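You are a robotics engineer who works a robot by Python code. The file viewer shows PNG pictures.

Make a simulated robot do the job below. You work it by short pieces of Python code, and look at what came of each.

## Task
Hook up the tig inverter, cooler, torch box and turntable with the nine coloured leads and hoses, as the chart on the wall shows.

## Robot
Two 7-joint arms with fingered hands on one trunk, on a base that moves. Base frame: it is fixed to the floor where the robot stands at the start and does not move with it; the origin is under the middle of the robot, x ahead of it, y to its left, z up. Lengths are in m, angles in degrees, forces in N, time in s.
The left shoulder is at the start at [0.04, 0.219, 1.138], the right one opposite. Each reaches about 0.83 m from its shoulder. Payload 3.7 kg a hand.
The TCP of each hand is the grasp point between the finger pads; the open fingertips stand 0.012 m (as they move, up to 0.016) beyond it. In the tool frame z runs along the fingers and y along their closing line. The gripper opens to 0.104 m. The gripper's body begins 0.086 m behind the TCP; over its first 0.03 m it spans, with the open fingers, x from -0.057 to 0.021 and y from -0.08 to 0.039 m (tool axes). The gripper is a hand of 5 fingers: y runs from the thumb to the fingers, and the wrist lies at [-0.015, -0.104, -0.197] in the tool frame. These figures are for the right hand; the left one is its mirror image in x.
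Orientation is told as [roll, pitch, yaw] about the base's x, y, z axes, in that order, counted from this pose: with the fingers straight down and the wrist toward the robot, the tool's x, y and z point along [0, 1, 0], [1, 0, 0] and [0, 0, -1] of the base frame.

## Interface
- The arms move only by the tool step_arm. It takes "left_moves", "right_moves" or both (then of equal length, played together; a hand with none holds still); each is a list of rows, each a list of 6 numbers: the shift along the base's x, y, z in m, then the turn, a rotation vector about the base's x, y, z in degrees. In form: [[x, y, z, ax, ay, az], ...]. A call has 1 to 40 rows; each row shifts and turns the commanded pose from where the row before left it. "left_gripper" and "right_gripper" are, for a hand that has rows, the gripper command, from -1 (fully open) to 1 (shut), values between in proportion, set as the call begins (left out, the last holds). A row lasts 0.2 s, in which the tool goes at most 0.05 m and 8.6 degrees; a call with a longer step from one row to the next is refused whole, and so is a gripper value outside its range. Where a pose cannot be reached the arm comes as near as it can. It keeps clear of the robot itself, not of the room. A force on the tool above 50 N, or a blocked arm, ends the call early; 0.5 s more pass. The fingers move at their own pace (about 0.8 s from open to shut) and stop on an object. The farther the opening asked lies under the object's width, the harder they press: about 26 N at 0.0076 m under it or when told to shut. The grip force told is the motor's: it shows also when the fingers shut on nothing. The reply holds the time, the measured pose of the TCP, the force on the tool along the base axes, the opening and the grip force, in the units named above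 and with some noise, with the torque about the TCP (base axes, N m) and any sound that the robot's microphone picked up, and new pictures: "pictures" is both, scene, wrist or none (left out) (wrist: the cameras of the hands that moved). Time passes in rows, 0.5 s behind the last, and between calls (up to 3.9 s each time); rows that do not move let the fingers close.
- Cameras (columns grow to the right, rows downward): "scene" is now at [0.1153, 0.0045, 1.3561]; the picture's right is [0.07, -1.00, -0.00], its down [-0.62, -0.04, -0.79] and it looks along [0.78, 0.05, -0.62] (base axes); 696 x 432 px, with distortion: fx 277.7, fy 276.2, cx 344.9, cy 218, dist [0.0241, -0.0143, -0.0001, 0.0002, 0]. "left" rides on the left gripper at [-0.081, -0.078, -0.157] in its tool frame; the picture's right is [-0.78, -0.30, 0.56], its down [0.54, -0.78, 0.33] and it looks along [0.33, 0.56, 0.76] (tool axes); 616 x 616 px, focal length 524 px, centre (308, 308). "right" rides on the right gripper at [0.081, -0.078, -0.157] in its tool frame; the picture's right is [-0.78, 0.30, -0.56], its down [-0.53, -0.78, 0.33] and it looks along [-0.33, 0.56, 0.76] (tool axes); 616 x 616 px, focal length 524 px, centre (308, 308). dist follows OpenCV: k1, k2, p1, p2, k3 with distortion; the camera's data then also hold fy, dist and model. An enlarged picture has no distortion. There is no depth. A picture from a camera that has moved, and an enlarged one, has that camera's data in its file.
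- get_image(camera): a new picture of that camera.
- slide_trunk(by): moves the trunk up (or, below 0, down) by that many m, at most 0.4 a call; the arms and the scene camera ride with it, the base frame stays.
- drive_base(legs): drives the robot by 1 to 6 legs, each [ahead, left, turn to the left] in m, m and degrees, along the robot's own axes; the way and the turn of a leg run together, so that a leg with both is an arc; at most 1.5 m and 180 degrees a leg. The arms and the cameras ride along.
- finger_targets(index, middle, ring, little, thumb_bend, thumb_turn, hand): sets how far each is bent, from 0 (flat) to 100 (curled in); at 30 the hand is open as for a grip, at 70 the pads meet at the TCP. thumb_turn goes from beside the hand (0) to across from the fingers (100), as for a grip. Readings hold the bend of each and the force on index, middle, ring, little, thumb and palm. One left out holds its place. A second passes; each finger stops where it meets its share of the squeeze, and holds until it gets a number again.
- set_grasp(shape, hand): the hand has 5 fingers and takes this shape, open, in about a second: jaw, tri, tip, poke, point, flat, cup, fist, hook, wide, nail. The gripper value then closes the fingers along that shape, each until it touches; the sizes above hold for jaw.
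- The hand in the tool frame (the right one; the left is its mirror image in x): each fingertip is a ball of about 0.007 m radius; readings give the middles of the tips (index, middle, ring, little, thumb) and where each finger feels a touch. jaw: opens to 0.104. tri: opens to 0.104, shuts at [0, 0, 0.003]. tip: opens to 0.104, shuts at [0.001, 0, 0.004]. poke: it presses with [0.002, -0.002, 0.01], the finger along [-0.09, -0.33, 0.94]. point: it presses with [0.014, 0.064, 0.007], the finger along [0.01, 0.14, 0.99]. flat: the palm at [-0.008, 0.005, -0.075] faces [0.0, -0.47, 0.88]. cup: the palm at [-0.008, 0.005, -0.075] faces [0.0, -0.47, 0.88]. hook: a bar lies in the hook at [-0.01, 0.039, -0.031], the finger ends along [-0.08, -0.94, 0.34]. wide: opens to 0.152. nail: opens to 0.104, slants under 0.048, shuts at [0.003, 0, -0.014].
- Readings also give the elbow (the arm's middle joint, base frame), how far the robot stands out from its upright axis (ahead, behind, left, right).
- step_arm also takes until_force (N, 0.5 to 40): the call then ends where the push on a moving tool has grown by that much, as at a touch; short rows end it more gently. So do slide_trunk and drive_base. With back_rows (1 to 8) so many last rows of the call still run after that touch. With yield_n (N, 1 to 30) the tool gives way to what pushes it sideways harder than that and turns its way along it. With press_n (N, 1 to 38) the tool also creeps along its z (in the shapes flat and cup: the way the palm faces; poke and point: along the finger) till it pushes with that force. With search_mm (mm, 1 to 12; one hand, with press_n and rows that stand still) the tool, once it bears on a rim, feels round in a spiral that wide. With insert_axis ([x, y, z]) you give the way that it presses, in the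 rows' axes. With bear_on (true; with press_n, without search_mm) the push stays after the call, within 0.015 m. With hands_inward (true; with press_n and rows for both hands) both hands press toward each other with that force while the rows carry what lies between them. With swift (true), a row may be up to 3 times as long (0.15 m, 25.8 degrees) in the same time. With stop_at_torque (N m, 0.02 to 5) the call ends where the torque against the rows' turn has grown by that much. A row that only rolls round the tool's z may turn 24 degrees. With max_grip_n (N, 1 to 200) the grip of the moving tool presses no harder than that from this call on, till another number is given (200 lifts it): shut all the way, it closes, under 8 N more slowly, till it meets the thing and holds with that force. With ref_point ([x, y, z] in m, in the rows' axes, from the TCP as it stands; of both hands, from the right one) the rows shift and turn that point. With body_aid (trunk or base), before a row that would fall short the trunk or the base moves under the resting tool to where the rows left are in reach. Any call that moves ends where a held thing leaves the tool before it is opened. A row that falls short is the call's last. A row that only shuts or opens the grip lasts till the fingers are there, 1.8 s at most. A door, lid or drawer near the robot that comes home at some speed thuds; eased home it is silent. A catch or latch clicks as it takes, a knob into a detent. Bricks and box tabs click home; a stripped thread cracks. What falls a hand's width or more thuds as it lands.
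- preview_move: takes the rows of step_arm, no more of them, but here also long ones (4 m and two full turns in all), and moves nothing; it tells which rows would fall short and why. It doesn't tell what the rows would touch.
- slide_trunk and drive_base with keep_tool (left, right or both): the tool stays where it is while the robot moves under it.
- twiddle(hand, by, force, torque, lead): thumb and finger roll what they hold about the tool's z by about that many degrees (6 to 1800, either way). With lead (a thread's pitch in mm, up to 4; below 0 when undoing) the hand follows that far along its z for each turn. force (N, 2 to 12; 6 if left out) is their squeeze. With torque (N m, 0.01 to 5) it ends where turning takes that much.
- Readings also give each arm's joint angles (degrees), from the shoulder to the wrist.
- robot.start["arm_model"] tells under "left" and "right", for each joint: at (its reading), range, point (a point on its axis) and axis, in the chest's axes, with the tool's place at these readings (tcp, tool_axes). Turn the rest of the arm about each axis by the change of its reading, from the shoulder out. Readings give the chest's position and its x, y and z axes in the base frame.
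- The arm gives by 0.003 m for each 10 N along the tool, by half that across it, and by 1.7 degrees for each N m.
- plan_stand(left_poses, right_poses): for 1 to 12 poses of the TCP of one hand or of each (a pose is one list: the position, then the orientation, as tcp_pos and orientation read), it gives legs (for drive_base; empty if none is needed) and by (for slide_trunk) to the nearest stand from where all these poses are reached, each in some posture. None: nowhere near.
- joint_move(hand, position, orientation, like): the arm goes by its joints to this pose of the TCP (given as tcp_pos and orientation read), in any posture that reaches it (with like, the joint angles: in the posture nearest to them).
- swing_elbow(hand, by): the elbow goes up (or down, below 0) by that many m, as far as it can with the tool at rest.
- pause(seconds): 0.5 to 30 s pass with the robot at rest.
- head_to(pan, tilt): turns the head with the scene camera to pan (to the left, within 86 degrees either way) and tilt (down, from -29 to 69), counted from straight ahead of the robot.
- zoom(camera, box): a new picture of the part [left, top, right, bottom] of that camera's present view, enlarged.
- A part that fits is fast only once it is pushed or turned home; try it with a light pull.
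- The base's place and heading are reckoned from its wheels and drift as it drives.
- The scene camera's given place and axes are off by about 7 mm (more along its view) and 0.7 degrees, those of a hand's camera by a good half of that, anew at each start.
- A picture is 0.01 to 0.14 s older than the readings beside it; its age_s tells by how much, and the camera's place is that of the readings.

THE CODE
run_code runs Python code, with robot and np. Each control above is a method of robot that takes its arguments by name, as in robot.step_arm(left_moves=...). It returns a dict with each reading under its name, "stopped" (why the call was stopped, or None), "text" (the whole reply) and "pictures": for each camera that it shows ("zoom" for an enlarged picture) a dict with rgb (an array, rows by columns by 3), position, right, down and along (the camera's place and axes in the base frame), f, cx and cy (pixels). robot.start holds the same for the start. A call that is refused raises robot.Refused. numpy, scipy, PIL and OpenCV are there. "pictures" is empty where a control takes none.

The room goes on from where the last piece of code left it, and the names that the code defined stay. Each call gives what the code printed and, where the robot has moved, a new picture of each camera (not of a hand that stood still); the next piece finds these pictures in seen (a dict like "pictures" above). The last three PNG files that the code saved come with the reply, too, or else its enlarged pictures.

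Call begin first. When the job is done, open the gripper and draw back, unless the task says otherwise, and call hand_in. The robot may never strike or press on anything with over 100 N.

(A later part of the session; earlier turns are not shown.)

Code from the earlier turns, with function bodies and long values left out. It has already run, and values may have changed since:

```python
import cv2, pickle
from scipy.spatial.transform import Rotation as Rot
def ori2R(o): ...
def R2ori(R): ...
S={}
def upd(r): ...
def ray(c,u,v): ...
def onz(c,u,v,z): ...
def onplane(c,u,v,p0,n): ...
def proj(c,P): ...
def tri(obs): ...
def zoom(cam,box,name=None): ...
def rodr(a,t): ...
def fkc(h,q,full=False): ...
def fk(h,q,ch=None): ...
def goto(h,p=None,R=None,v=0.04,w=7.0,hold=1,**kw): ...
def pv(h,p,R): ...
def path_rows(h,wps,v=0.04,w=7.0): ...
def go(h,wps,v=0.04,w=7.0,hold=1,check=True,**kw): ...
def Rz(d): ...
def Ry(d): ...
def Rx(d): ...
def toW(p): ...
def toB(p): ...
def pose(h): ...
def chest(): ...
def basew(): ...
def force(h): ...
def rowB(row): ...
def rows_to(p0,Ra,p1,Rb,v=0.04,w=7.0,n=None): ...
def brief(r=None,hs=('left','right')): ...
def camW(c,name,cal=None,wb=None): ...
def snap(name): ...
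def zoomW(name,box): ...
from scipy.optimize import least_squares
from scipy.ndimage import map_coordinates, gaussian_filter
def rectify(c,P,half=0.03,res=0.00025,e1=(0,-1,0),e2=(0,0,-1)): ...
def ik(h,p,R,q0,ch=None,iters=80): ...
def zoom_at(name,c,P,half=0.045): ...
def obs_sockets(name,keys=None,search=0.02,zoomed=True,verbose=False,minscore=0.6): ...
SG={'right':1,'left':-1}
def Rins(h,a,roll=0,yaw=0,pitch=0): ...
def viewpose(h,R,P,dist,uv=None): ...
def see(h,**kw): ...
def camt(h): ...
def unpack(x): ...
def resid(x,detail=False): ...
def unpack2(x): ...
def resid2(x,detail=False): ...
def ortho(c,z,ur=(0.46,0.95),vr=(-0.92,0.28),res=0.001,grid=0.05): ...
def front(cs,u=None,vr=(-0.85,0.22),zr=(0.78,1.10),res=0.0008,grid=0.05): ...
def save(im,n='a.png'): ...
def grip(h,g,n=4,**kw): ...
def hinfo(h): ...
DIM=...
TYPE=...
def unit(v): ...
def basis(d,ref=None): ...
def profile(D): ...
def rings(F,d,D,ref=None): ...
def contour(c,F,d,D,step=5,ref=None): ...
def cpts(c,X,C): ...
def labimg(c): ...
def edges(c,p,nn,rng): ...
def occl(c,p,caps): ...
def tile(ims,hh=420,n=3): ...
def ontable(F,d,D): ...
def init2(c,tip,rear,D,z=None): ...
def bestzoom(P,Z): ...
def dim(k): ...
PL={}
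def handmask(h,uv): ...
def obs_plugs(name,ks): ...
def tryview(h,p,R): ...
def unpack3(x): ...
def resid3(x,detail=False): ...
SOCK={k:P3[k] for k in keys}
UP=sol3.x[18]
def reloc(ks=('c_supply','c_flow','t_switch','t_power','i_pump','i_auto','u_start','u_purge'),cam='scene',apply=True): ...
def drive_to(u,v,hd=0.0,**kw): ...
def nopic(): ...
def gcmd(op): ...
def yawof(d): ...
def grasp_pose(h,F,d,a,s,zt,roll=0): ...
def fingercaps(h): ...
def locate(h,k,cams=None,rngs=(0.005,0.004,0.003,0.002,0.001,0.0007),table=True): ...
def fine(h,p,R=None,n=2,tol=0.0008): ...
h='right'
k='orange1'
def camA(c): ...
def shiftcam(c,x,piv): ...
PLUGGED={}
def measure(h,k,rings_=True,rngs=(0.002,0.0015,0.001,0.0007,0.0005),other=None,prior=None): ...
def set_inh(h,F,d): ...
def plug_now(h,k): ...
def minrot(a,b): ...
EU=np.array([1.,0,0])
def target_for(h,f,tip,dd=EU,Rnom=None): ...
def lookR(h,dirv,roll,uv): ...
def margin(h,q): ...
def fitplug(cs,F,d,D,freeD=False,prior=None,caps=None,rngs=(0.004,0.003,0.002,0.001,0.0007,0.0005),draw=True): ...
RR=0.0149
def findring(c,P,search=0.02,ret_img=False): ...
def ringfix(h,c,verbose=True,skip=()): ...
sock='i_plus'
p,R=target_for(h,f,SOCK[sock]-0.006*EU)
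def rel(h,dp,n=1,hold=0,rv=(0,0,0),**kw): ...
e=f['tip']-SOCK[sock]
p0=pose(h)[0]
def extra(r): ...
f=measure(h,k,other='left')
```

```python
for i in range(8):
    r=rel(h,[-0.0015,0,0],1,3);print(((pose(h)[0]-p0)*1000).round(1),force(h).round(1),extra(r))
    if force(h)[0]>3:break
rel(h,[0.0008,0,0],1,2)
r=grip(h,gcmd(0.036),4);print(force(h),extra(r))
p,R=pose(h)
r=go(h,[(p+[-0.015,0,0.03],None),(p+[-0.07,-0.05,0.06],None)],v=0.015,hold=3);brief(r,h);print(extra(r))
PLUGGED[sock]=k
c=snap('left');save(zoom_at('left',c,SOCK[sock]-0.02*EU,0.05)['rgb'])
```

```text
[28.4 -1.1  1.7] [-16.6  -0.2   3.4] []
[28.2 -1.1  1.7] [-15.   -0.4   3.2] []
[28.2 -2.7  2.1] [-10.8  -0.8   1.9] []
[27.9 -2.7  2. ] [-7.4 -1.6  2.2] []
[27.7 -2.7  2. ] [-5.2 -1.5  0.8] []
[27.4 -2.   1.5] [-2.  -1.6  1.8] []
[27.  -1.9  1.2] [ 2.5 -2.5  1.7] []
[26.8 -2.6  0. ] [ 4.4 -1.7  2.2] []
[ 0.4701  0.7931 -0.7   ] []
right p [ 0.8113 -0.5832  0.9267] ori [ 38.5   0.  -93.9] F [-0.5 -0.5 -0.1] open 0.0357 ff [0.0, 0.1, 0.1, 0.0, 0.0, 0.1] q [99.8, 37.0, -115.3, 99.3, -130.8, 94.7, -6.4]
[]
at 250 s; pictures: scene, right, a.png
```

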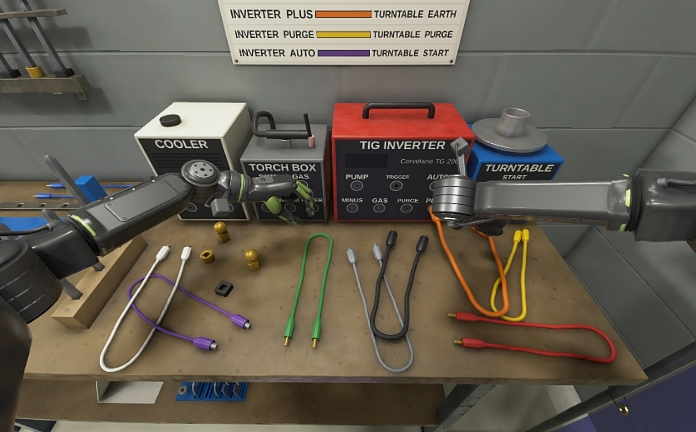

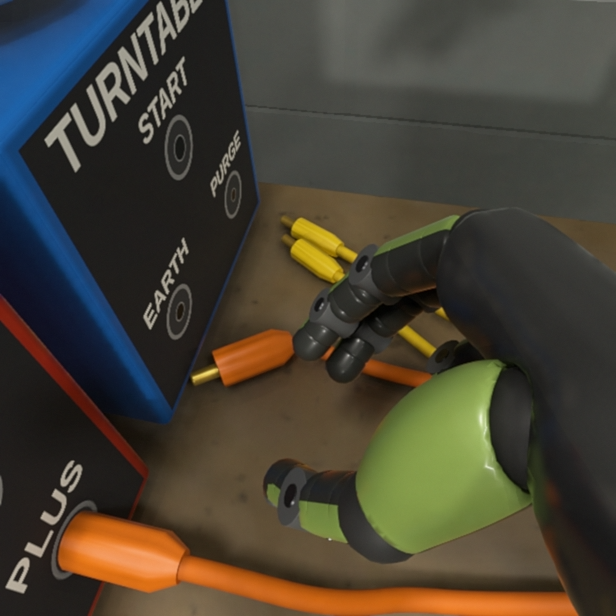

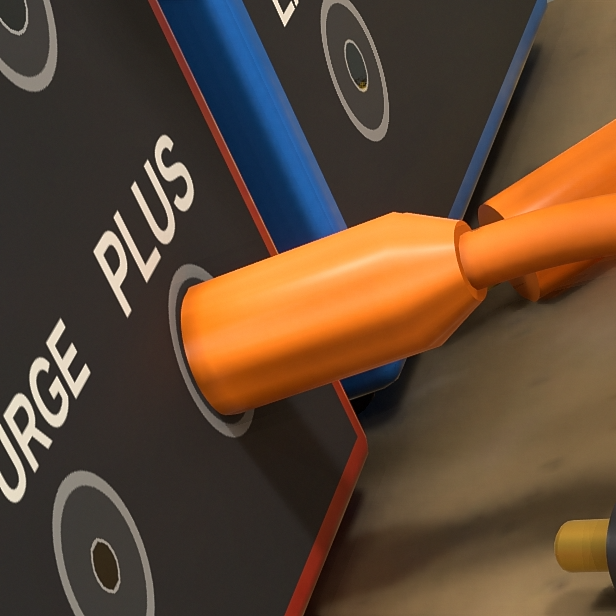

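```python
def hand_spheres(h,op=0.03):
    s=SG[h];y=op/2+0.007
    L=[('idx',(0.008,y,0.004),0.0075),('mid',(-0.009,y,0.004),0.0075),('thumb',(0,-y,0.003),0.008),
       ('idx2',(0.009,y*0.6+0.024,-0.03),0.011),('mid2',(-0.009,y*0.6+0.024,-0.03),0.011),('th2',(0,-y*0.6-0.022,-0.03),0.012),('th3',(0,-0.045,-0.07),0.02),
       ('ring',(-0.027,0.02,-0.03),0.011),('little',(-0.044,0.015,-0.037),0.011),('kn1',(0.009,0.028,-0.072),0.014),('kn4',(-0.045,0.02,-0.075),0.014),
       ('palm',(-0.018,-0.02,-0.10),0.042),('palm2',(-0.016,-0.06,-0.14),0.04),('cam',(0.085,-0.084,-0.165),0.03),('wrist',(-0.015,-0.104,-0.197),0.065)]
    return [(n,np.array(c)*[s,1,1],r) for n,c,r in L]
ENV={'table':([0.505,-0.83,0.76],[1.25,1.1,0.80]),'cooler':([0.911,-0.02,0.8],[1.15,0.175,1.072]),'torch':([0.911,-0.245,0.8],[1.1,-0.043,1.012]),'torchtop':([0.96,-0.23,1.0],[1.04,-0.06,1.10]),
 'inv':([0.911,-0.583,0.8],[1.15,-0.262,1.072]),'invh':([0.98,-0.52,1.0],[1.03,-0.33,1.12]),'turn':([0.911,-0.805,0.8],[1.1,-0.607,1.012]),'disc':([0.92,-0.79,1.0],[1.09,-0.62,1.045]),'curtain':([-1,-1.3,0],[1.0,-1.03,2]),
 'pickblock':([0.59,0.21,0.8],[0.83,0.27,0.845]),'pickets':([0.63,0.225,0.8],[0.79,0.255,1.06]),'wall':([1.17,-2,0],[1.5,3,3])}
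def boxd(P,b): return np.linalg.norm(np.maximum(0,np.maximum(np.array(b[0])-P,P-np.array(b[1]))))
def clear(h,p,R,op=0.03,top=4,skip=()):
    out=[]
    for n,c,r_ in hand_spheres(h,op):
        P=p+R@c
        for en,b in ENV.items():
            if en not in skip:out.append((round((boxd(P,b)-r_)*1000),n,en))
        for sk,kk in PLUGGED.items():
            if sk in skip:continue
            Q=SOCK[sk].copy();Q[0]=np.clip(P[0],UP-0.055,UP);out.append((round((np.linalg.norm(P-Q)-r_-dim(kk)[0])*1000),n,sk))
    return sorted(out)[:top]
def click(name,k,tip,rear,c=None):
    c=c or camW(seen[name],name);PL[k]=init2(c,tip,rear,dim(k));print(k,PL[k][0],yawof(PL[k][1]))
GP={'power':dict(a=35,s=0.027,zt=0.0165),'hose':dict(a=32,s=0.021,zt=0.0157),'sig':dict(a=30,s=0.018,zt=0.0155)}
def hover(h,k,via=[],op=None,up=0.05,**kw):
    g=dict(GP[TYPE[k[:-1]]]);g.update(kw);op=op or 2*dim(k)[0]+0.012
    F,d=PL[k];p,R=grasp_pose(h,F,d,**g);print('clear',clear(h,p,R,op))
    r=go(h,via+[(p+[0,0,up],R)],**{h+'_gripper':gcmd(op)});upd(robot.pause(seconds=0.5))
    return locate(h,k)
def pick(h,k,op=None,lift=(0,0,0.045),fg=22,**kw):
    g=dict(GP[TYPE[k[:-1]]]);g.update(kw);op=op or 2*dim(k)[0]+0.012
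    F,d=PL[k];p,R=grasp_pose(h,F,d,**g)
    r=go(h,[(p+[0,0,0.025],R)],v=0.015,**{h+'_gripper':gcmd(op)});fine(h,p+[0,0,0.025],R)
    r=go(h,[(p,R)],v=0.004,until_force=3,hold=2);print('at',((pose(h)[0]-p)*1000).round(1),force(h).round(1),S[h+'_finger forces'])
    r=grip(h,1,6,max_grip_n=fg);print('shut',S[h+'_opening'],S[h+'_finger forces'],force(h).round(1),extra(r))
    set_inh(h,F,d)
    r=go(h,[(pose(h)[0]+lift,None)],v=0.008,hold=2);print('lifted',S[h+'_opening'],S[h+'_finger forces'],force(h).round(1),extra(r))
    return measure(h,k,rings_=False,rngs=(0.004,0.003,0.002,0.001,0.0007,0.0005))
k='orange2';sock='u_earth'
click('right',k,(192,379),(296,343))
f=hover(h,k);save(f['ims'][0])
```

```text
orange2 [ 0.8909 -0.6495  0.8123] 33.705541490234204
clear [(1, 'mid', 'table'), (6, 'thumb', 'table'), (11, 'idx', 'table'), (11, 'little', 'table')]
locate orange2 [ 0.8924 -0.6499  0.8119] yaw 35.4 pitch -1.6 moved [ 1.5 -0.4 -0.4] [(188, 226, -0.39)]
at 252 s; pictures: scene, right, a.png
```

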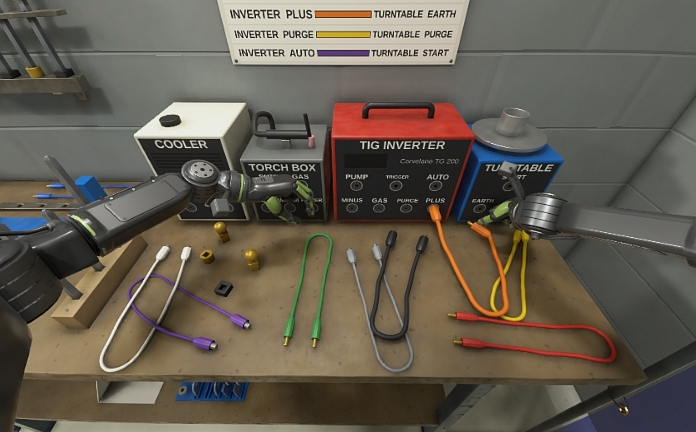

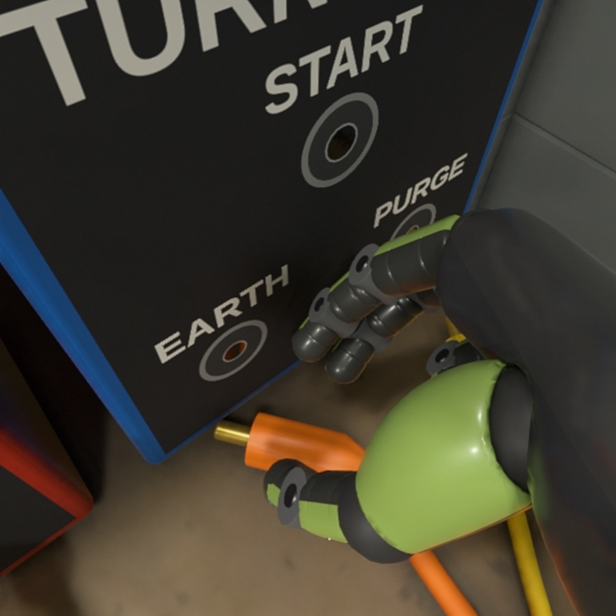

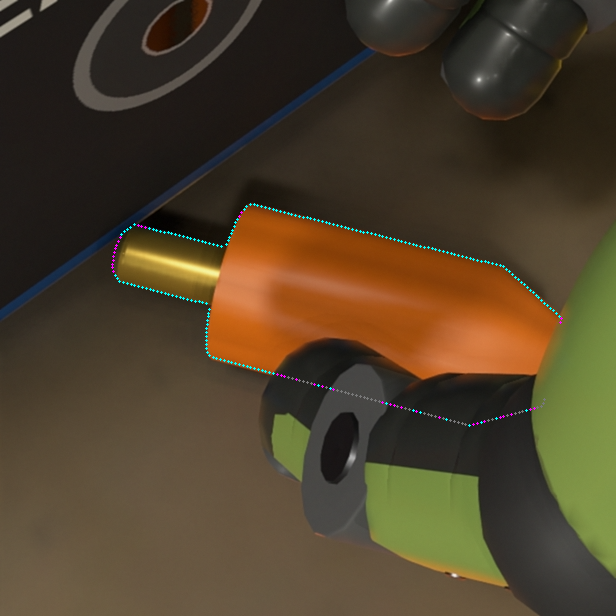

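```python
def stage(h,k,sock,gap=0.02,a=35,roll=0,via=[],v=0.02,w=4):
    f=plug_now(h,k);p,R=target_for(h,f,SOCK[sock]-gap*EU,Rnom=Rins(h,a,roll))
    print('clear at seat',clear(h,p+EU*(gap+dim(k)[5]+0.003),R,2*dim(k)[0]))
    r=go(h,via+[(p,R)],v=v,w=w);print(extra(r),S[h+'_joint angles'],S[h+'_opening']);return r
def align(h,k,sock,other=None,gap=0.005):
    f=measure(h,k,other=other,rngs=(0.003,0.002,0.0015,0.001,0.0007,0.0005))
    p,R=target_for(h,f,SOCK[sock]-gap*EU);r=go(h,[(p,R)],v=0.006,w=1.5,hold=2,check=False)
    f=measure(h,k,other=other);print('err mm',((f['tip']-SOCK[sock])*1000).round(1))
    if other:
        g=fitplug(f['cs'][:1],f['F'],f['d'],dim(k),caps=fingercaps(h),rngs=(0.002,0.001,0.0007,0.0005,0.0005));print('  single-view tip diff',((g['F']+g['d']*dim(k)[5]-f['tip'])*1000).round(1),np.degrees(g['d']-f['d']).round(1))
    return f
f=pick(h,k,lift=(-0.025,0,0.04))
stage(h,k,sock)
f=align(h,k,sock,'left');save(np.hstack(f['ims']))
```

```text
at [ 0.1 -1.6  0.6] [0.3 0.1 2.2] [0.0, 2.0, 0.0, 0.0, 0.0, 0.1]
shut 0.0173 [9.9, 10.5, 0.0, 0.0, 19.8, 0.0] [ 0.8 -0.5  3.5] []
lifted 0.0171 [5.9, 8.0, 0.0, 0.1, 13.9, 0.0] [ 0.8 -0.1  0.3] []
  plug tip [ 0.883  -0.6388  0.8449] yaw 37.9 pitch -4.9 | tool F [18.4  0.6 25.4] d [ 0.767 -0.043  0.64 ] | chg [ 1.7 -1.5 -3.8] 4.0 [(143, 143, 0.03)]
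clear at seat [(12, 'idx', 'turn'), (17, 'thumb', 'turn'), (25, 'mid', 'turn'), (30, 'idx2', 'turn')]
[] [91.9, 42.5, -116.3, 89.2, -140.4, 81.0, -11.2] 0.0165
  rings right ['u_earth', 'u_purge', 'u_start'] fix [ 1.3 -1.5 -0.2] [-0.01 -0.01  0.01]
  rings left ['i_gas', 'i_purge', 'i_pump', 'i_trigger', 'i_auto', 'u_earth', 'u_start'] fix [ 0.1 -0.4  0.8] [ 0.08  0.03 -0.03]
  plug tip [ 0.8925 -0.6572  0.8609] yaw -0.1 pitch -0.0 | tool F [19.3 -0.8 23.2] d [ 0.767 -0.043  0.64 ] | chg [-0.4  0.5  0.7] 0.2 [(144, 144, 0.02), (162, 205, 0.12)]
  rings right ['u_earth', 'u_purge', 'u_start'] fix [ 1.8 -1.   0.9] [ 0.   -0.06  0.05]
  rings left ['i_gas', 'i_purge', 'i_pump', 'i_trigger', 'i_auto', 'u_earth', 'u_start'] fix [-0.  -0.4  0.8] [ 0.08  0.01 -0.02]
  plug tip [ 0.9051 -0.6559  0.86  ] yaw 1.3 pitch -0.4 | tool F [17.7 -0.7 23.2] d [ 0.762 -0.067  0.645] | chg [-0.6  1.1 -0.2] 1.5 [(139, 146, 0.01), (165, 201, 0.27)]
err mm [-5.7  1.4 -0.3]
  single-view tip diff [ 0.1 -0.2 -0.4] [-0.  -0.6 -1.3]
at 266 s; pictures: scene, right, a.png
```

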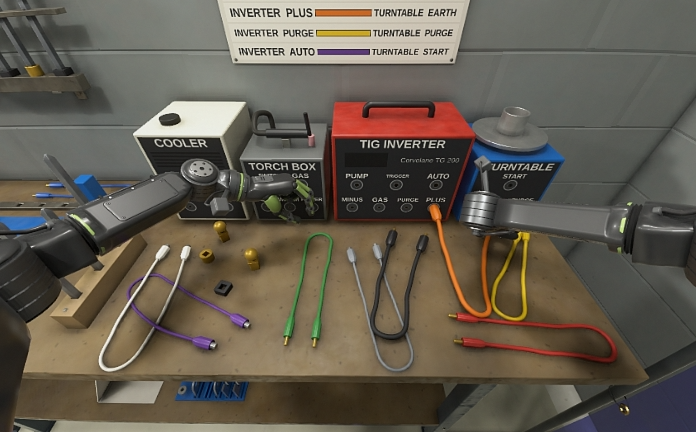

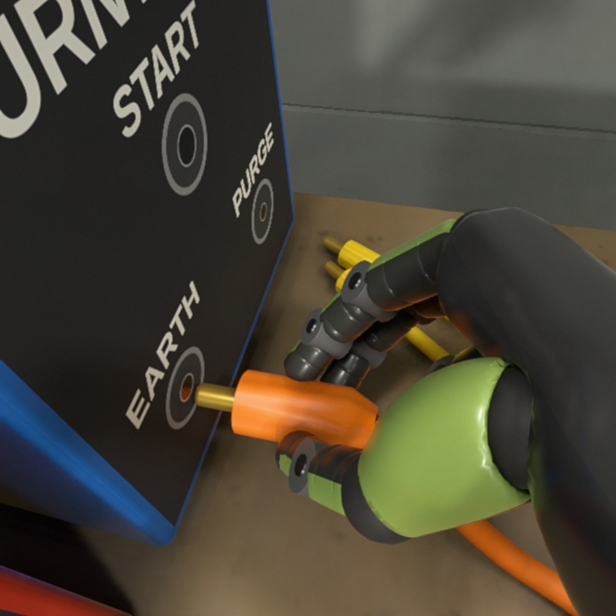

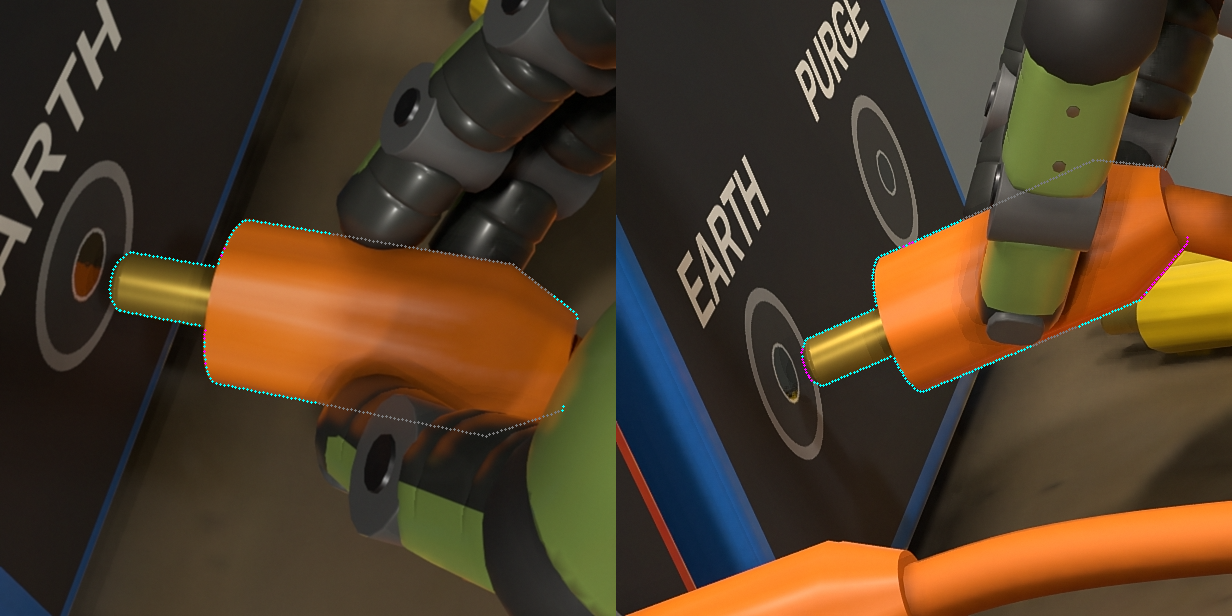

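```python
def insert(h,k,sock,f,fmax=22,step=0.002):
    e=f['tip']-SOCK[sock];Lp=dim(k)[5]
    rel(h,[0,-e[1],-e[2]],1,2);p0=pose(h)[0];F0=force(h);snapped=False;after=0;log=[]
    for i in range(30):
        r=rel(h,[step,0,0],1,2);dep=(pose(h)[0]-p0)[0]+e[0];Fo=force(h)-F0*0;ex=extra(r)
        log.append('%.1f:%.0f,%.0f,%.0f%s'%(dep*1000,*Fo,ex if ex else ''))
        if any('snap' in x or 'click' in x for x in ex):snapped=True
        if snapped:after+=1
        if r['stopped'] or Fo[0]<-fmax or after>=3 or (dep<0.0045 and Fo[0]<-7) or dep>Lp+0.009:break
    print(' '.join(log));print('snapped',snapped,S[h+'_opening'],S[h+'_finger forces']);return snapped
def release(h,k,sock,away=((-0.012,0,0.03),(-0.06,0,0.07)),pull=3,op=None):
    p0=pose(h)[0];Fx=force(h)[0]
    if Fx<-6: rel(h,[max(-0.006,(Fx+4)*0.00035),0,0],2,2)
    log=[]
    for i in range(10):
        r=rel(h,[-0.0013,0,0],1,3);log.append('%.1f:%.1f%s'%((pose(h)[0]-p0)[0]*1000,force(h)[0],extra(r) or ''))
        if force(h)[0]>pull:break
    print('pull',' '.join(log))
    rel(h,[0.001,0,0],1,1)
    r=grip(h,gcmd(op or 2*dim(k)[0]+0.012),4);PLUGGED[sock]=k
    p,R=pose(h);r=go(h,[(p+a_,None) for a_ in away],v=0.015,hold=2);print('released',force(h).round(1),extra(r))
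grip(h,1,3,max_grip_n=30)
f=measure(h,k,other='left');print('err mm',((f['tip']-SOCK[sock])*1000).round(1))
if insert(h,k,sock,f): release(h,k,sock,away=((-0.012,0,0.03),(-0.08,-0.02,0.08)))
c=snap('left');save(zoom_at('left',c,SOCK[sock]-0.02*EU,0.05)['rgb'])
```

```text
rings right ['u_earth', 'u_purge', 'u_start'] fix [ 1.8 -1.1  0.9] [ 0.   -0.06  0.04]
  rings left ['i_gas', 'i_purge', 'i_pump', 'i_trigger', 'i_auto', 'u_earth', 'u_start'] fix [-0.  -0.4  0.8] [ 0.08  0.02 -0.02]
  plug tip [ 0.9053 -0.6561  0.8594] yaw 0.9 pitch -1.5 | tool F [17.6 -0.8 23.6] d [ 0.75  -0.06   0.659] | chg [ 0.2 -0.  -0.3] 1.1 [(128, 147, 0.02), (167, 199, 0.28)]
err mm [-5.5  1.2 -1. ]
-4.9:0,-0,-1 -1.9:-0,-0,-0 -1.1:-1,0,-1 -0.4:-4,-0,0 0.7:-6,1,1 1.1:-10,0,-0
snapped False 0.0159 [10.0, 14.0, 0.1, 0.0, 25.1, 0.1]
at 272 s; pictures: scene, right, a.png
```

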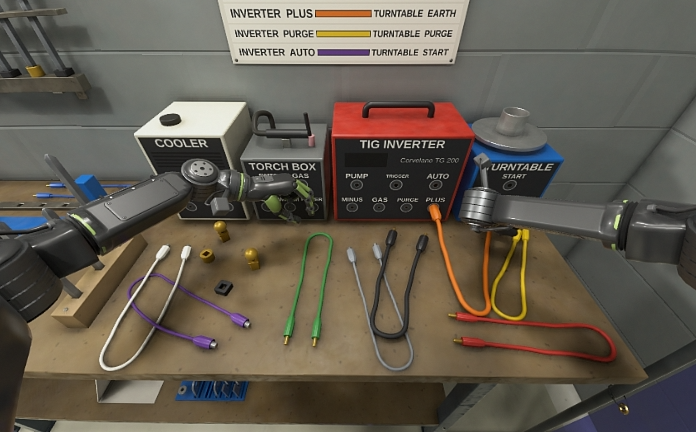

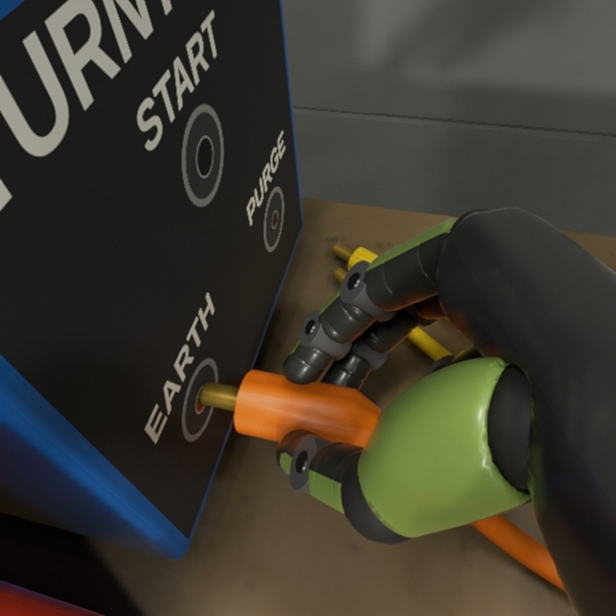

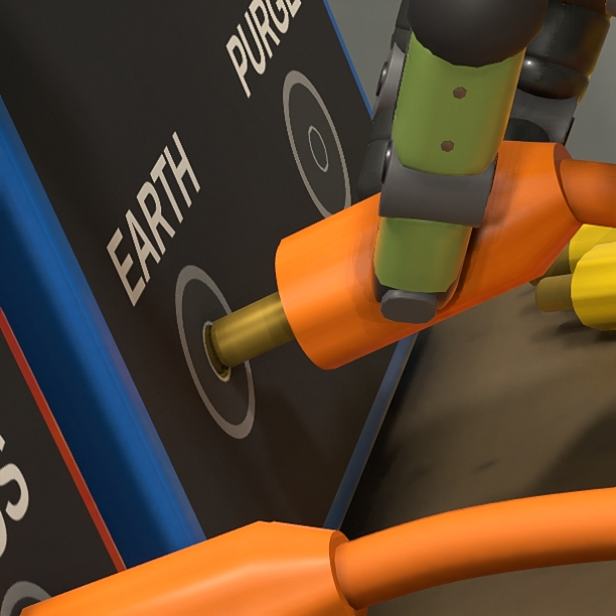

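```python
f=measure(h,k,other='left');print('err mm',((f['tip']-SOCK[sock])*1000).round(1));im=np.hstack(f['ims'])
r=rel(h,[-0.006,0,0],3,2);print(force(h))
f=measure(h,k,other='left');e=f['tip']-SOCK[sock];print('err mm',(e*1000).round(1))
rel(h,[0,-e[1],-e[2]],1,2)
f=measure(h,k,other='left');e=f['tip']-SOCK[sock];print('err mm',(e*1000).round(1))
save(im)
```

```text
rings right ['u_earth', 'u_purge', 'u_start'] fix [ 1.2 -1.1  1.1] [-0.03 -0.03 -0.03]
  rings left ['i_gas', 'i_purge', 'i_pump', 'i_trigger', 'i_auto', 'u_earth', 'u_start'] fix [ 0.5 -0.1  0.2] [ 0.07 -0.03  0.02]
  plug tip [ 0.9112 -0.6604  0.8596] yaw -0.7 pitch -2.3 | tool F [16.9 -0.  23.2] d [ 0.746 -0.036  0.665] | chg [-1.2 -1.  -0.8] 1.5 [(129, 142, 0.13), (151, 187, 0.25)]
err mm [ 0.4 -3.1 -0.7]
[ 0.4424  0.0656 -0.1   ]
  rings right ['u_earth', 'u_purge', 'u_start'] fix [1.4 0.  0. ] [0.   0.05 0.08]
  rings left ['i_gas', 'i_purge', 'i_pump', 'i_trigger', 'i_auto', 'u_earth', 'u_start'] fix [ 0.8 -0.7 -0. ] [ 0.06 -0.03  0.11]
  plug tip [ 0.9107 -0.6598  0.8588] yaw -2.3 pitch -3.0 | tool F [16.8  1.  24.3] d [ 0.737 -0.003  0.676] | chg [ 1.  -0.7  0.2] 2.1 [(126, 141, 0.18), (178, 210, 0.34)]
err mm [-0.1 -2.5 -1.5]
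  rings right ['u_earth', 'u_purge', 'u_start'] fix [ 2.1 -1.  -0.3] [ 0.09 -0.06 -0.02]
  rings left ['i_gas', 'i_purge', 'i_pump', 'i_trigger', 'i_auto', 'u_earth', 'u_start'] fix [ 0.8 -0.7  0.1] [ 0.07 -0.03  0.11]
  plug tip [ 0.9109 -0.6575  0.8604] yaw -1.8 pitch -2.9 | tool F [17.8  2.  23.1] d [ 0.739 -0.013  0.674] | chg [ 0.2 -0.1 -0.1] 0.6 [(134, 145, 0.22), (172, 195, 0.37)]
err mm [ 0.1 -0.2  0.1]
at 276 s; pictures: scene, right, a.png
```

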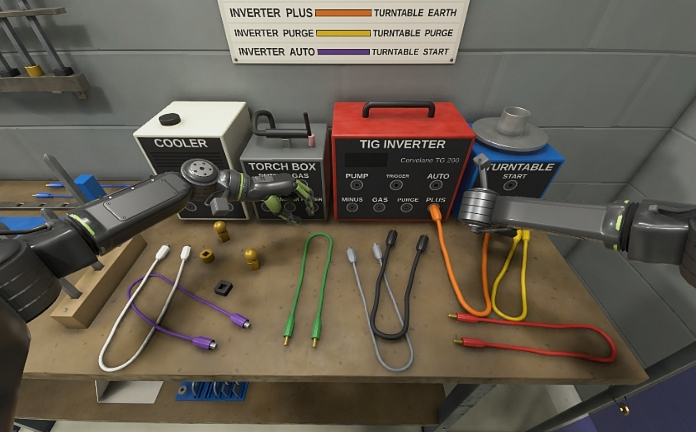

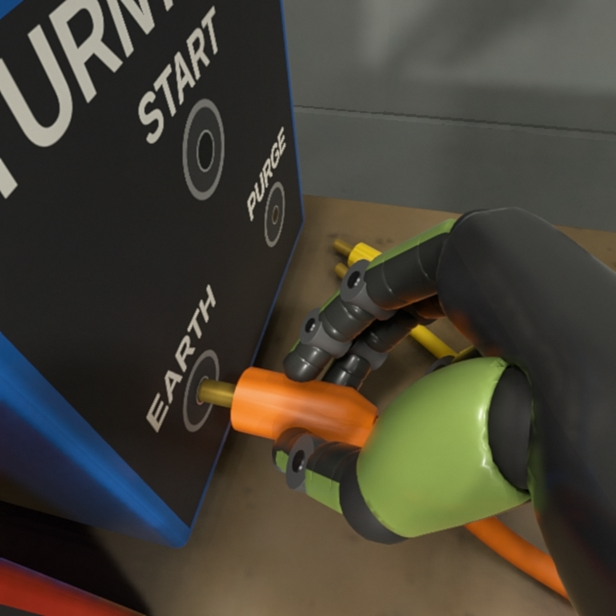

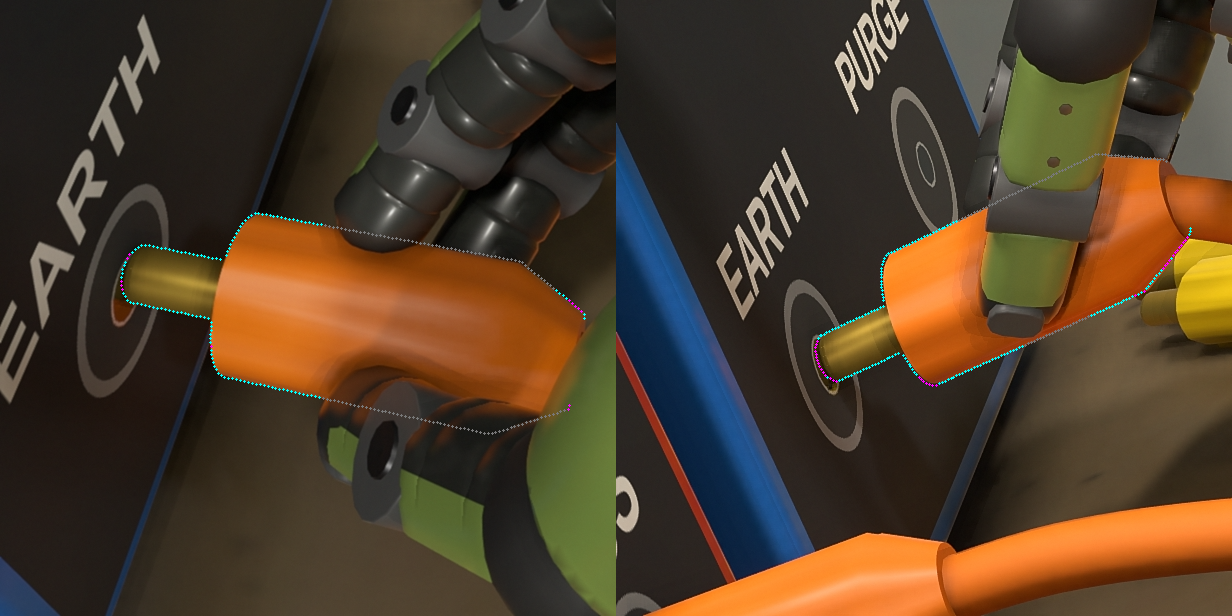

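```python
if insert(h,k,sock,f): release(h,k,sock,away=((-0.012,0,0.03),(-0.08,-0.02,0.08)))
c=snap('left');save(zoom_at('left',c,SOCK[sock]-0.02*EU,0.05)['rgb'])
```

```text
3.0:1,-1,-1 4.6:-0,-0,-1 6.5:-1,-1,0 7.1:-4,-1,0 8.1:-6,-1,0 10.3:-6,-1,0 11.8:-6,-1,-1 12.2:-9,-0,0 12.5:-13,-1,-0 14.6:-15,-1,0 17.6:-16,-0,1 18.7:-15,-2,-1 22.9:-14,-0,-0['heard: snap'] 22.3:-16,0,0 22.8:-19,0,1
snapped True 0.0164 [11.6, 13.5, 0.0, 0.0, 25.0, 0.0]
pull -1.1:-6.7 -1.3:-4.8 -1.6:-1.8 -1.6:2.9 -1.7:4.1
released [ 0.2  0.2 -1. ] []
at 298 s; pictures: scene, right, a.png
```

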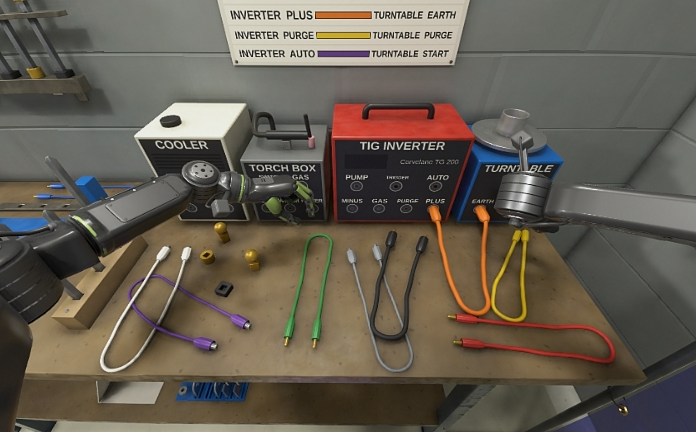

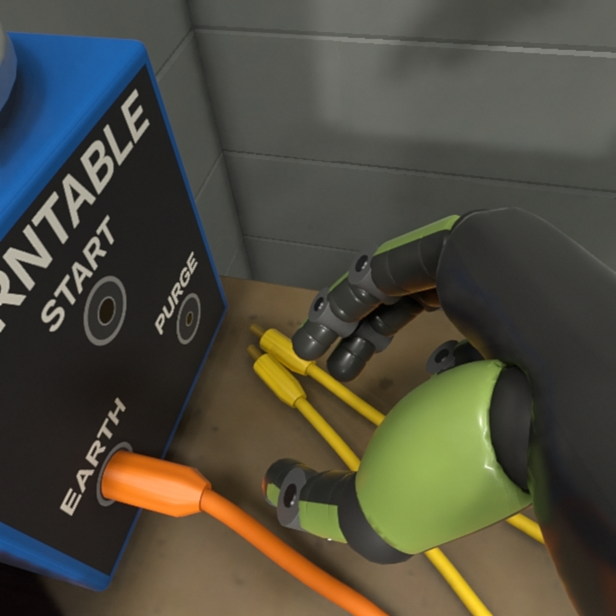

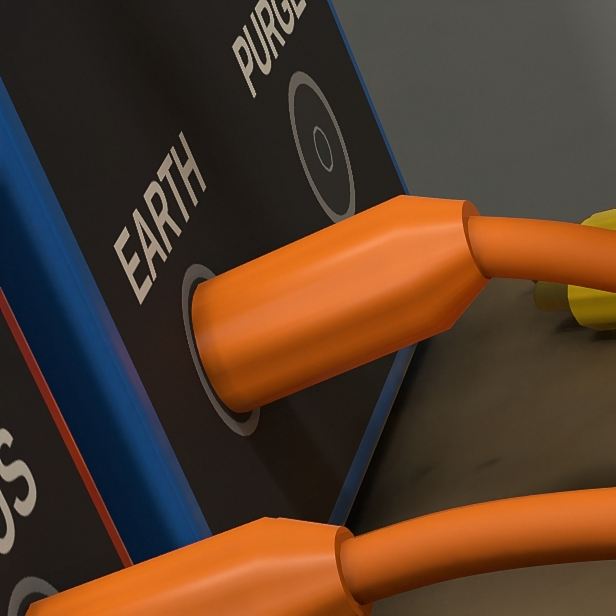

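```python
c=camW(seen['right'],'right')
click('right','yellow1',(249,347),(301,403));click('right','yellow2',(252,326),(311,369))
r=go(h,[([0.78,-0.70,0.93],Rins(h,30,0,-20))]);upd(robot.pause(seconds=0.6))
f1=locate(h,'yellow1');f2=locate(h,'yellow2')
c=snap(h);save(np.hstack([cv2.resize(f1['ims'][0],(500,500)),ortho(zoom_at(h,c,[0.83,-0.75,0.805],0.09),0.806,(0.72,0.92),(-0.85,-0.65),0.0004,0.02)[:500,:500]]))
```

```text
yellow1 [ 0.8705 -0.7644  0.8085] -35.83945005062691
yellow2 [ 0.8732 -0.7848  0.8085] -26.843236499114294
locate yellow1 [ 0.8712 -0.7635  0.8083] yaw -35.6 pitch 0.1 moved [ 0.7  0.9 -0.2] [(184, 204, 0.17)]
locate yellow2 [ 0.8741 -0.7835  0.8081] yaw -26.0 pitch 0.0 moved [ 0.9  1.4 -0.4] [(190, 205, 0.0)]
at 300 s; pictures: scene, right, a.png
```

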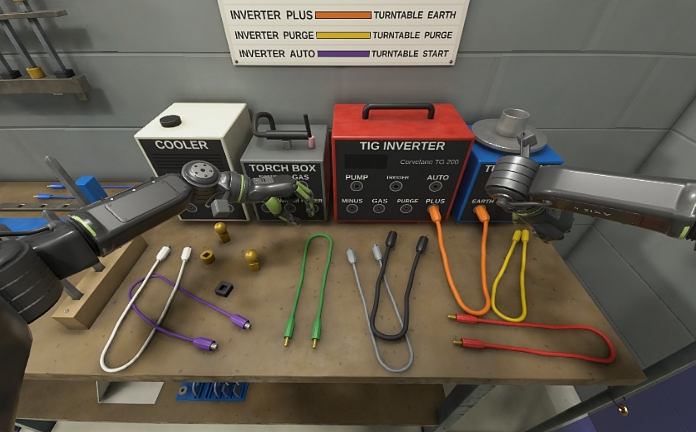

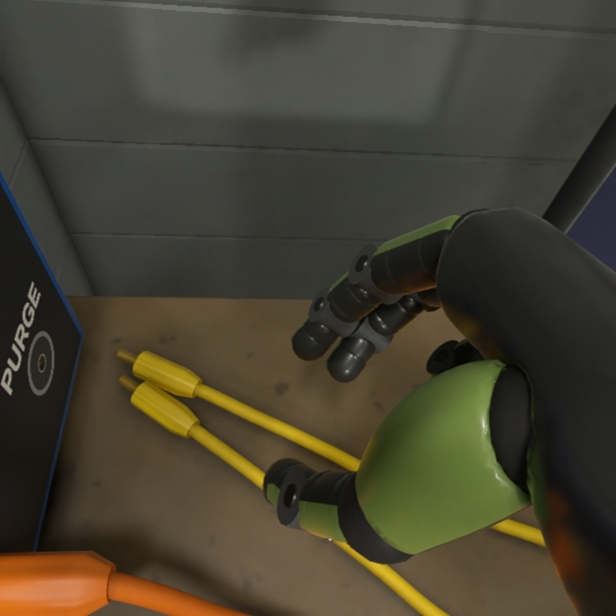

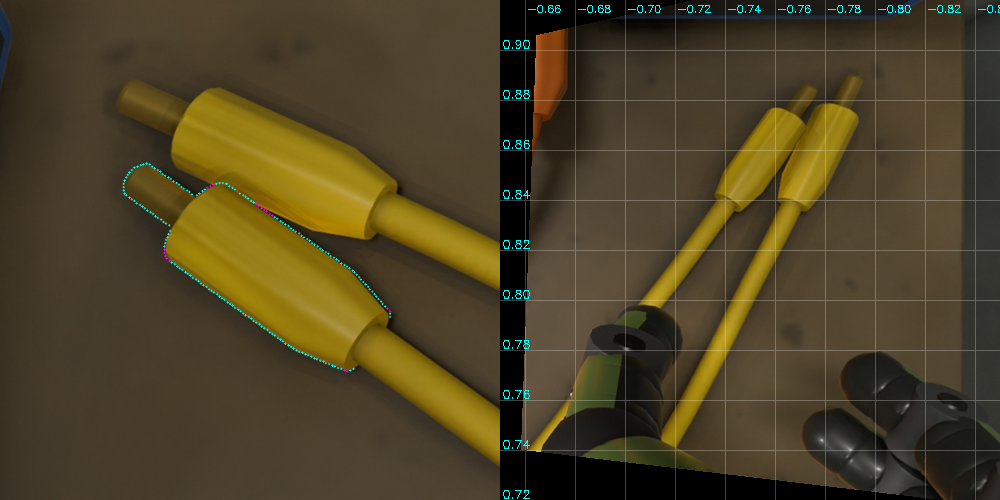

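```python
upd(robot.set_grasp(shape='tip',hand=h))
F,d=PL['yellow2'];p,R=grasp_pose(h,F,d,35,0.058,0.0125)
print(clear(h,p,R,0.018,6))
r=go(h,[(p+[0,0,0.03],R)],v=0.02,right_gripper=gcmd(0.017));fine(h,p+[0,0,0.03],R)
r=go(h,[(p,R)],v=0.004,until_force=3,hold=2);print(pose(h)[0]-p,force(h),S[h+'_finger forces']);im1=snap(h)['rgb']
for op_ in(0.03,0.045,0.06): r=grip(h,gcmd(op_),2);print(S[h+'_opening'],S[h+'_finger forces'])
r=go(h,[(p+[0,0,0.05],R)],v=0.015,hold=2)
save(im1)
```

```text
[(-3, 'mid', 'table'), (2, 'thumb', 'table'), (7, 'idx', 'table'), (7, 'little', 'table'), (11, 'ring', 'table'), (21, 'mid2', 'table')]
[-0.0013 -0.0011  0.0007] [ 1.0765 -0.2472  0.4   ] [0.1, 0.0, 0.0, 0.0, 0.2, 0.0]
0.0286 [0.0, 0.2, 0.0, 0.1, 0.1, 0.1]
0.044 [0.1, 0.0, 0.0, 0.1, 0.0, 0.0]
0.0603 [0.1, 0.0, 0.0, 0.0, 0.0, 0.0]
at 311 s; pictures: scene, right, a.png
```

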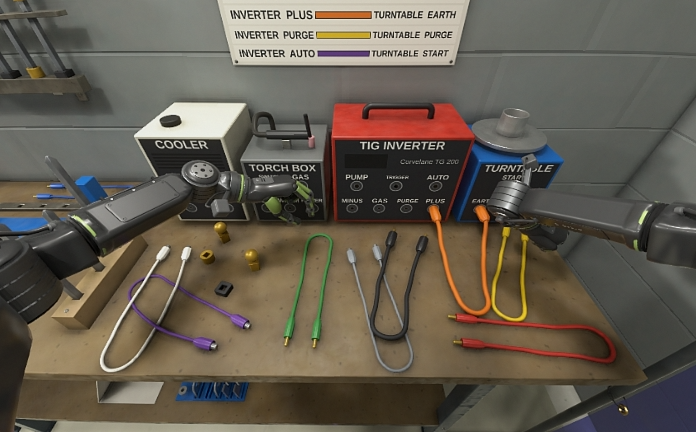

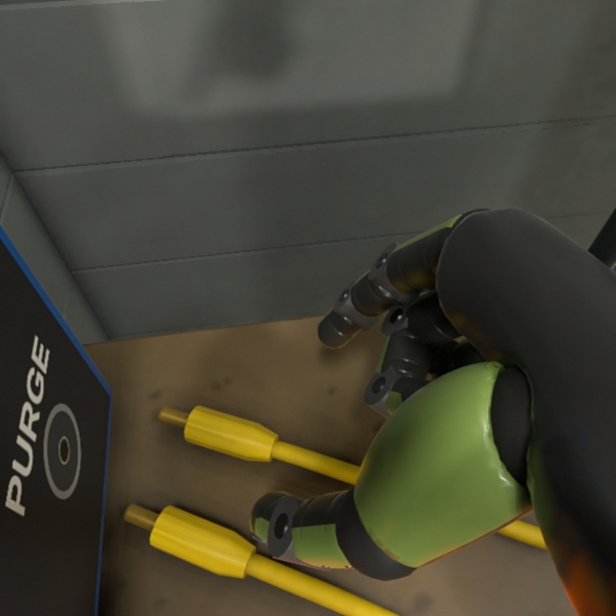

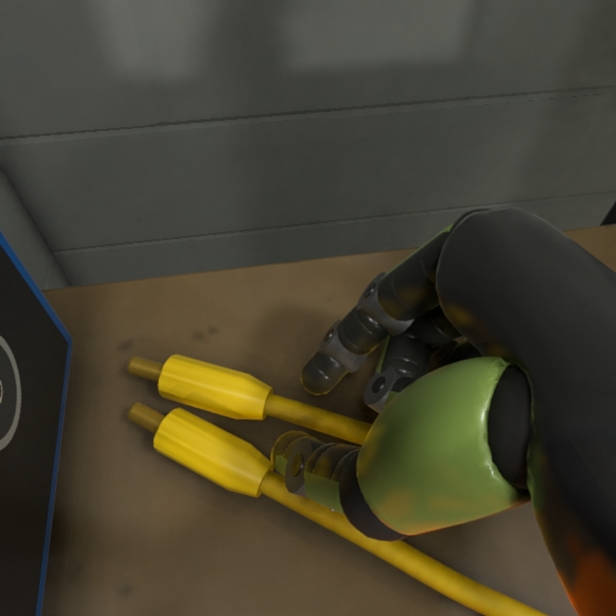

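```python
GP['hose']=dict(a=35,s=0.019,zt=0.0115);GP['sig']=dict(a=35,s=0.018,zt=0.012)
_hs=hand_spheres
def hand_spheres(h,op=0.03):
    L=_hs(h,op)
    if S[h+'_shape']=='tip':
        L=[(n,c-(np.array([0.008*SG[h],0,0]) if n in('idx','idx2') else 0),r_) for n,c,r_ in L if n not in('mid','mid2')]+[('midc',np.array([-0.009*SG[h],0.02,-0.022]),0.011)]
    return L
k='yellow2';sock='u_purge'
click('right','yellow1',(126,512),(249,560));click('right',k,(160,415),(274,449))
f=hover(h,k)
f=pick(h,k,lift=(-0.015,0,0.045),fg=30);im1=f['ims'][0]
stage(h,k,sock)
f=measure(h,k,other='left',rngs=(0.003,0.002,0.0015,0.001,0.0007,0.0005));save(tile([im1]+f['ims'],450))
```

```text
yellow1 [ 0.8882 -0.7402  0.8085] -27.899708649979953
yellow2 [ 0.8741 -0.7826  0.8085] -25.50974767575978
clear [(1, 'idx', 'table'), (1, 'thumb', 'table'), (6, 'little', 'table'), (10, 'cam', 'turn')]
locate yellow2 [ 0.8725 -0.783   0.8081] yaw -25.7 pitch -0.0 moved [-1.6 -0.5 -0.4] [(163, 202, -0.13)]
at [1.  0.7 1. ] [ 0.1 -0.1  0.8] [0.2, 0.1, 0.1, 0.0, 0.3, 0.1]
shut 0.0108 [10.9, 0.2, 0.1, 0.0, 11.0, 0.0] [-0.2 -0.   0.2] []
lifted 0.0108 [10.9, 0.0, 0.0, 0.0, 10.9, 0.1] [ 0.5  0.3 -0.1] []
  plug tip [ 0.8753 -0.7881  0.8533] yaw -24.0 pitch 7.4 | tool F [13.5 -1.4 18. ] d [ 0.886 -0.027  0.463] | chg [ 2.9 -0.8 -3.2] 7.6 [(122, 127, 0.13)]
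clear at seat [(-3, 'cam', 'disc'), (8, 'thumb', 'turn'), (9, 'idx', 'turn'), (16, 'cam', 'turn')]
[] [93.3, 47.6, -115.5, 73.2, -128.9, 70.3, -37.7] 0.0109
  rings right ['u_purge'] fix [ 1.4 -0.9  0.7] [-0.05 -0.06  0.01]
  rings left ['i_gas', 'i_purge', 'i_pump', 'i_trigger', 'i_auto', 'u_start'] fix [ 0.9 -0.7  0.1] [ 0.06 -0.02  0.11]
  plug tip [ 0.8927 -0.7599  0.863 ] yaw -2.2 pitch -0.1 | tool F [13.8 -0.5 16.5] d [0.884 0.01  0.468] | chg [-0.1  0.3  2.1] 2.2 [(122, 127, 0.06), (49, 77, -0.04)]
at 324 s; pictures: scene, right, a.png
```

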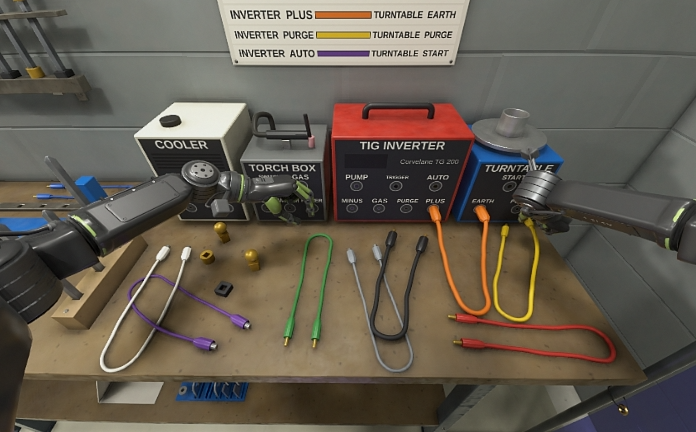

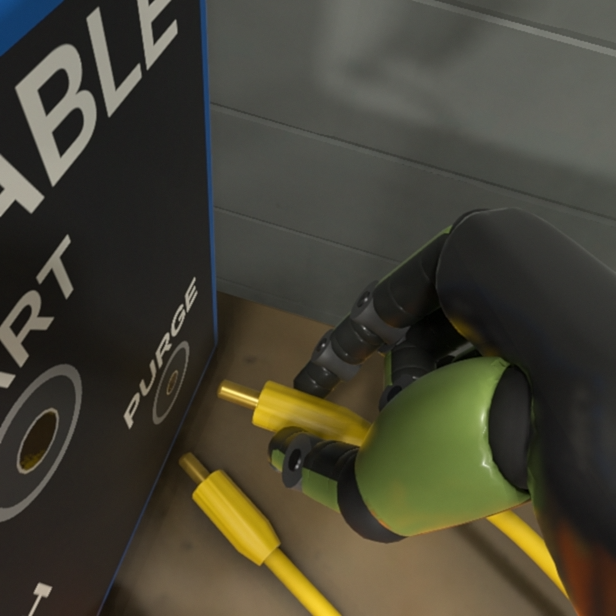

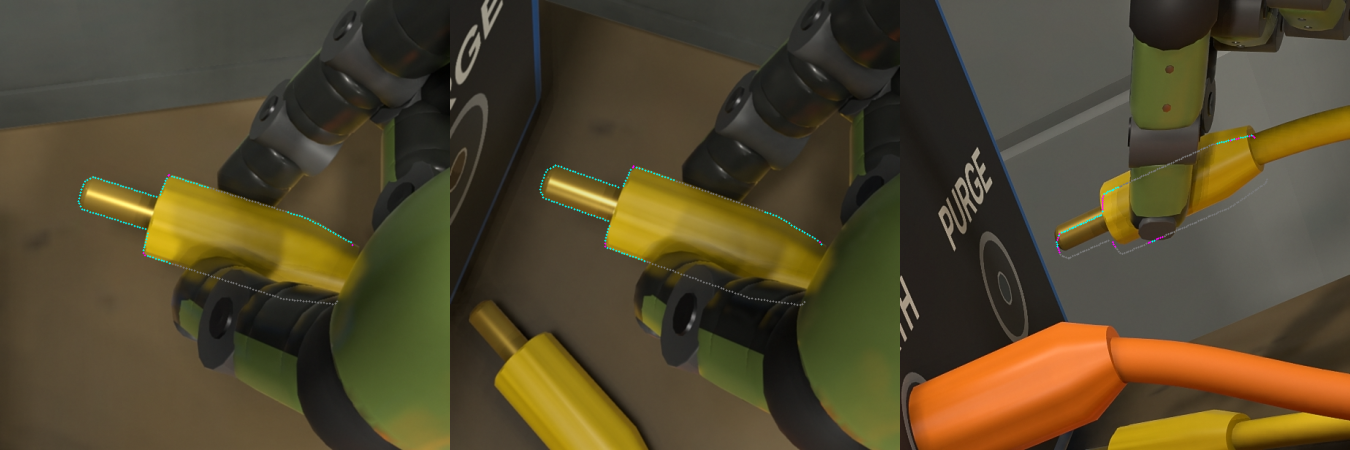

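```python
def score(f): return sum(s[0] for s in f['st'])/max(1,sum(s[1] for s in f['st']))
def multifit(cs,F,d,D,caps,prior=None):
    o=cs[0]['position'];los=unit(F-o);ax=unit(np.cross(los,d));best=None
    for dz,da in[(0,0),(-0.004,0),(0.004,0),(-0.003,-6),(-0.003,6),(0.003,6),(0.003,-6)]:
        f=fitplug(cs,F+los*dz,Rot.from_rotvec(ax*np.radians(da)).as_matrix()@d,D,caps=caps,prior=prior,rngs=(0.002,0.0015,0.001,0.0007,0.0005))
        f['sc']=min(s[0]/max(1,s[1]) for s in f['st'])+score(f)
        if best is None or f['sc']>best['sc']:best=f
        if best['sc']>1.8:break
    return best
g=multifit(f['cs'],f['F'],f['d'],dim(k),fingercaps(h));print(g['F'],g['d'],g['st'])
g2=fitplug(f['cs'],g['F'],g['d'],dim(k),freeD=True,caps=fingercaps(h),rngs=(0.001,0.0007,0.0005,0.0005));print(g2['F'],g2['d'],g2['D']*1000,g2['st'])
p,R=pose(h);print(R.T@(g2['F']-p)*1000,R.T@g2['d'],S[h+'_fingertips'])
save(np.hstack(g2['ims']))
```

```text
[ 0.8762 -0.7582  0.8657] [ 0.9987 -0.049  -0.0161] [(118, 126, -0.06), (127, 148, -0.12)]
[ 0.876  -0.7581  0.8657] [ 0.9988 -0.0451 -0.018 ] [ 8.2756 29.7917 10.0524  5.7945  3.3458 16.2938] [(125, 128, -0.04), (147, 150, 0.04)]
[16.057  -0.7312 13.8583] [0.876  0.0168 0.4821] [[0.002, 0.0099, 0.0035], [-0.0088, -0.0026, -0.0579], [-0.025, -0.0042, -0.0664], [-0.0374, -0.0052, -0.0702], [0.0021, -0.0166, 0.0025]]
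at 324 s; pictures: a.png
```

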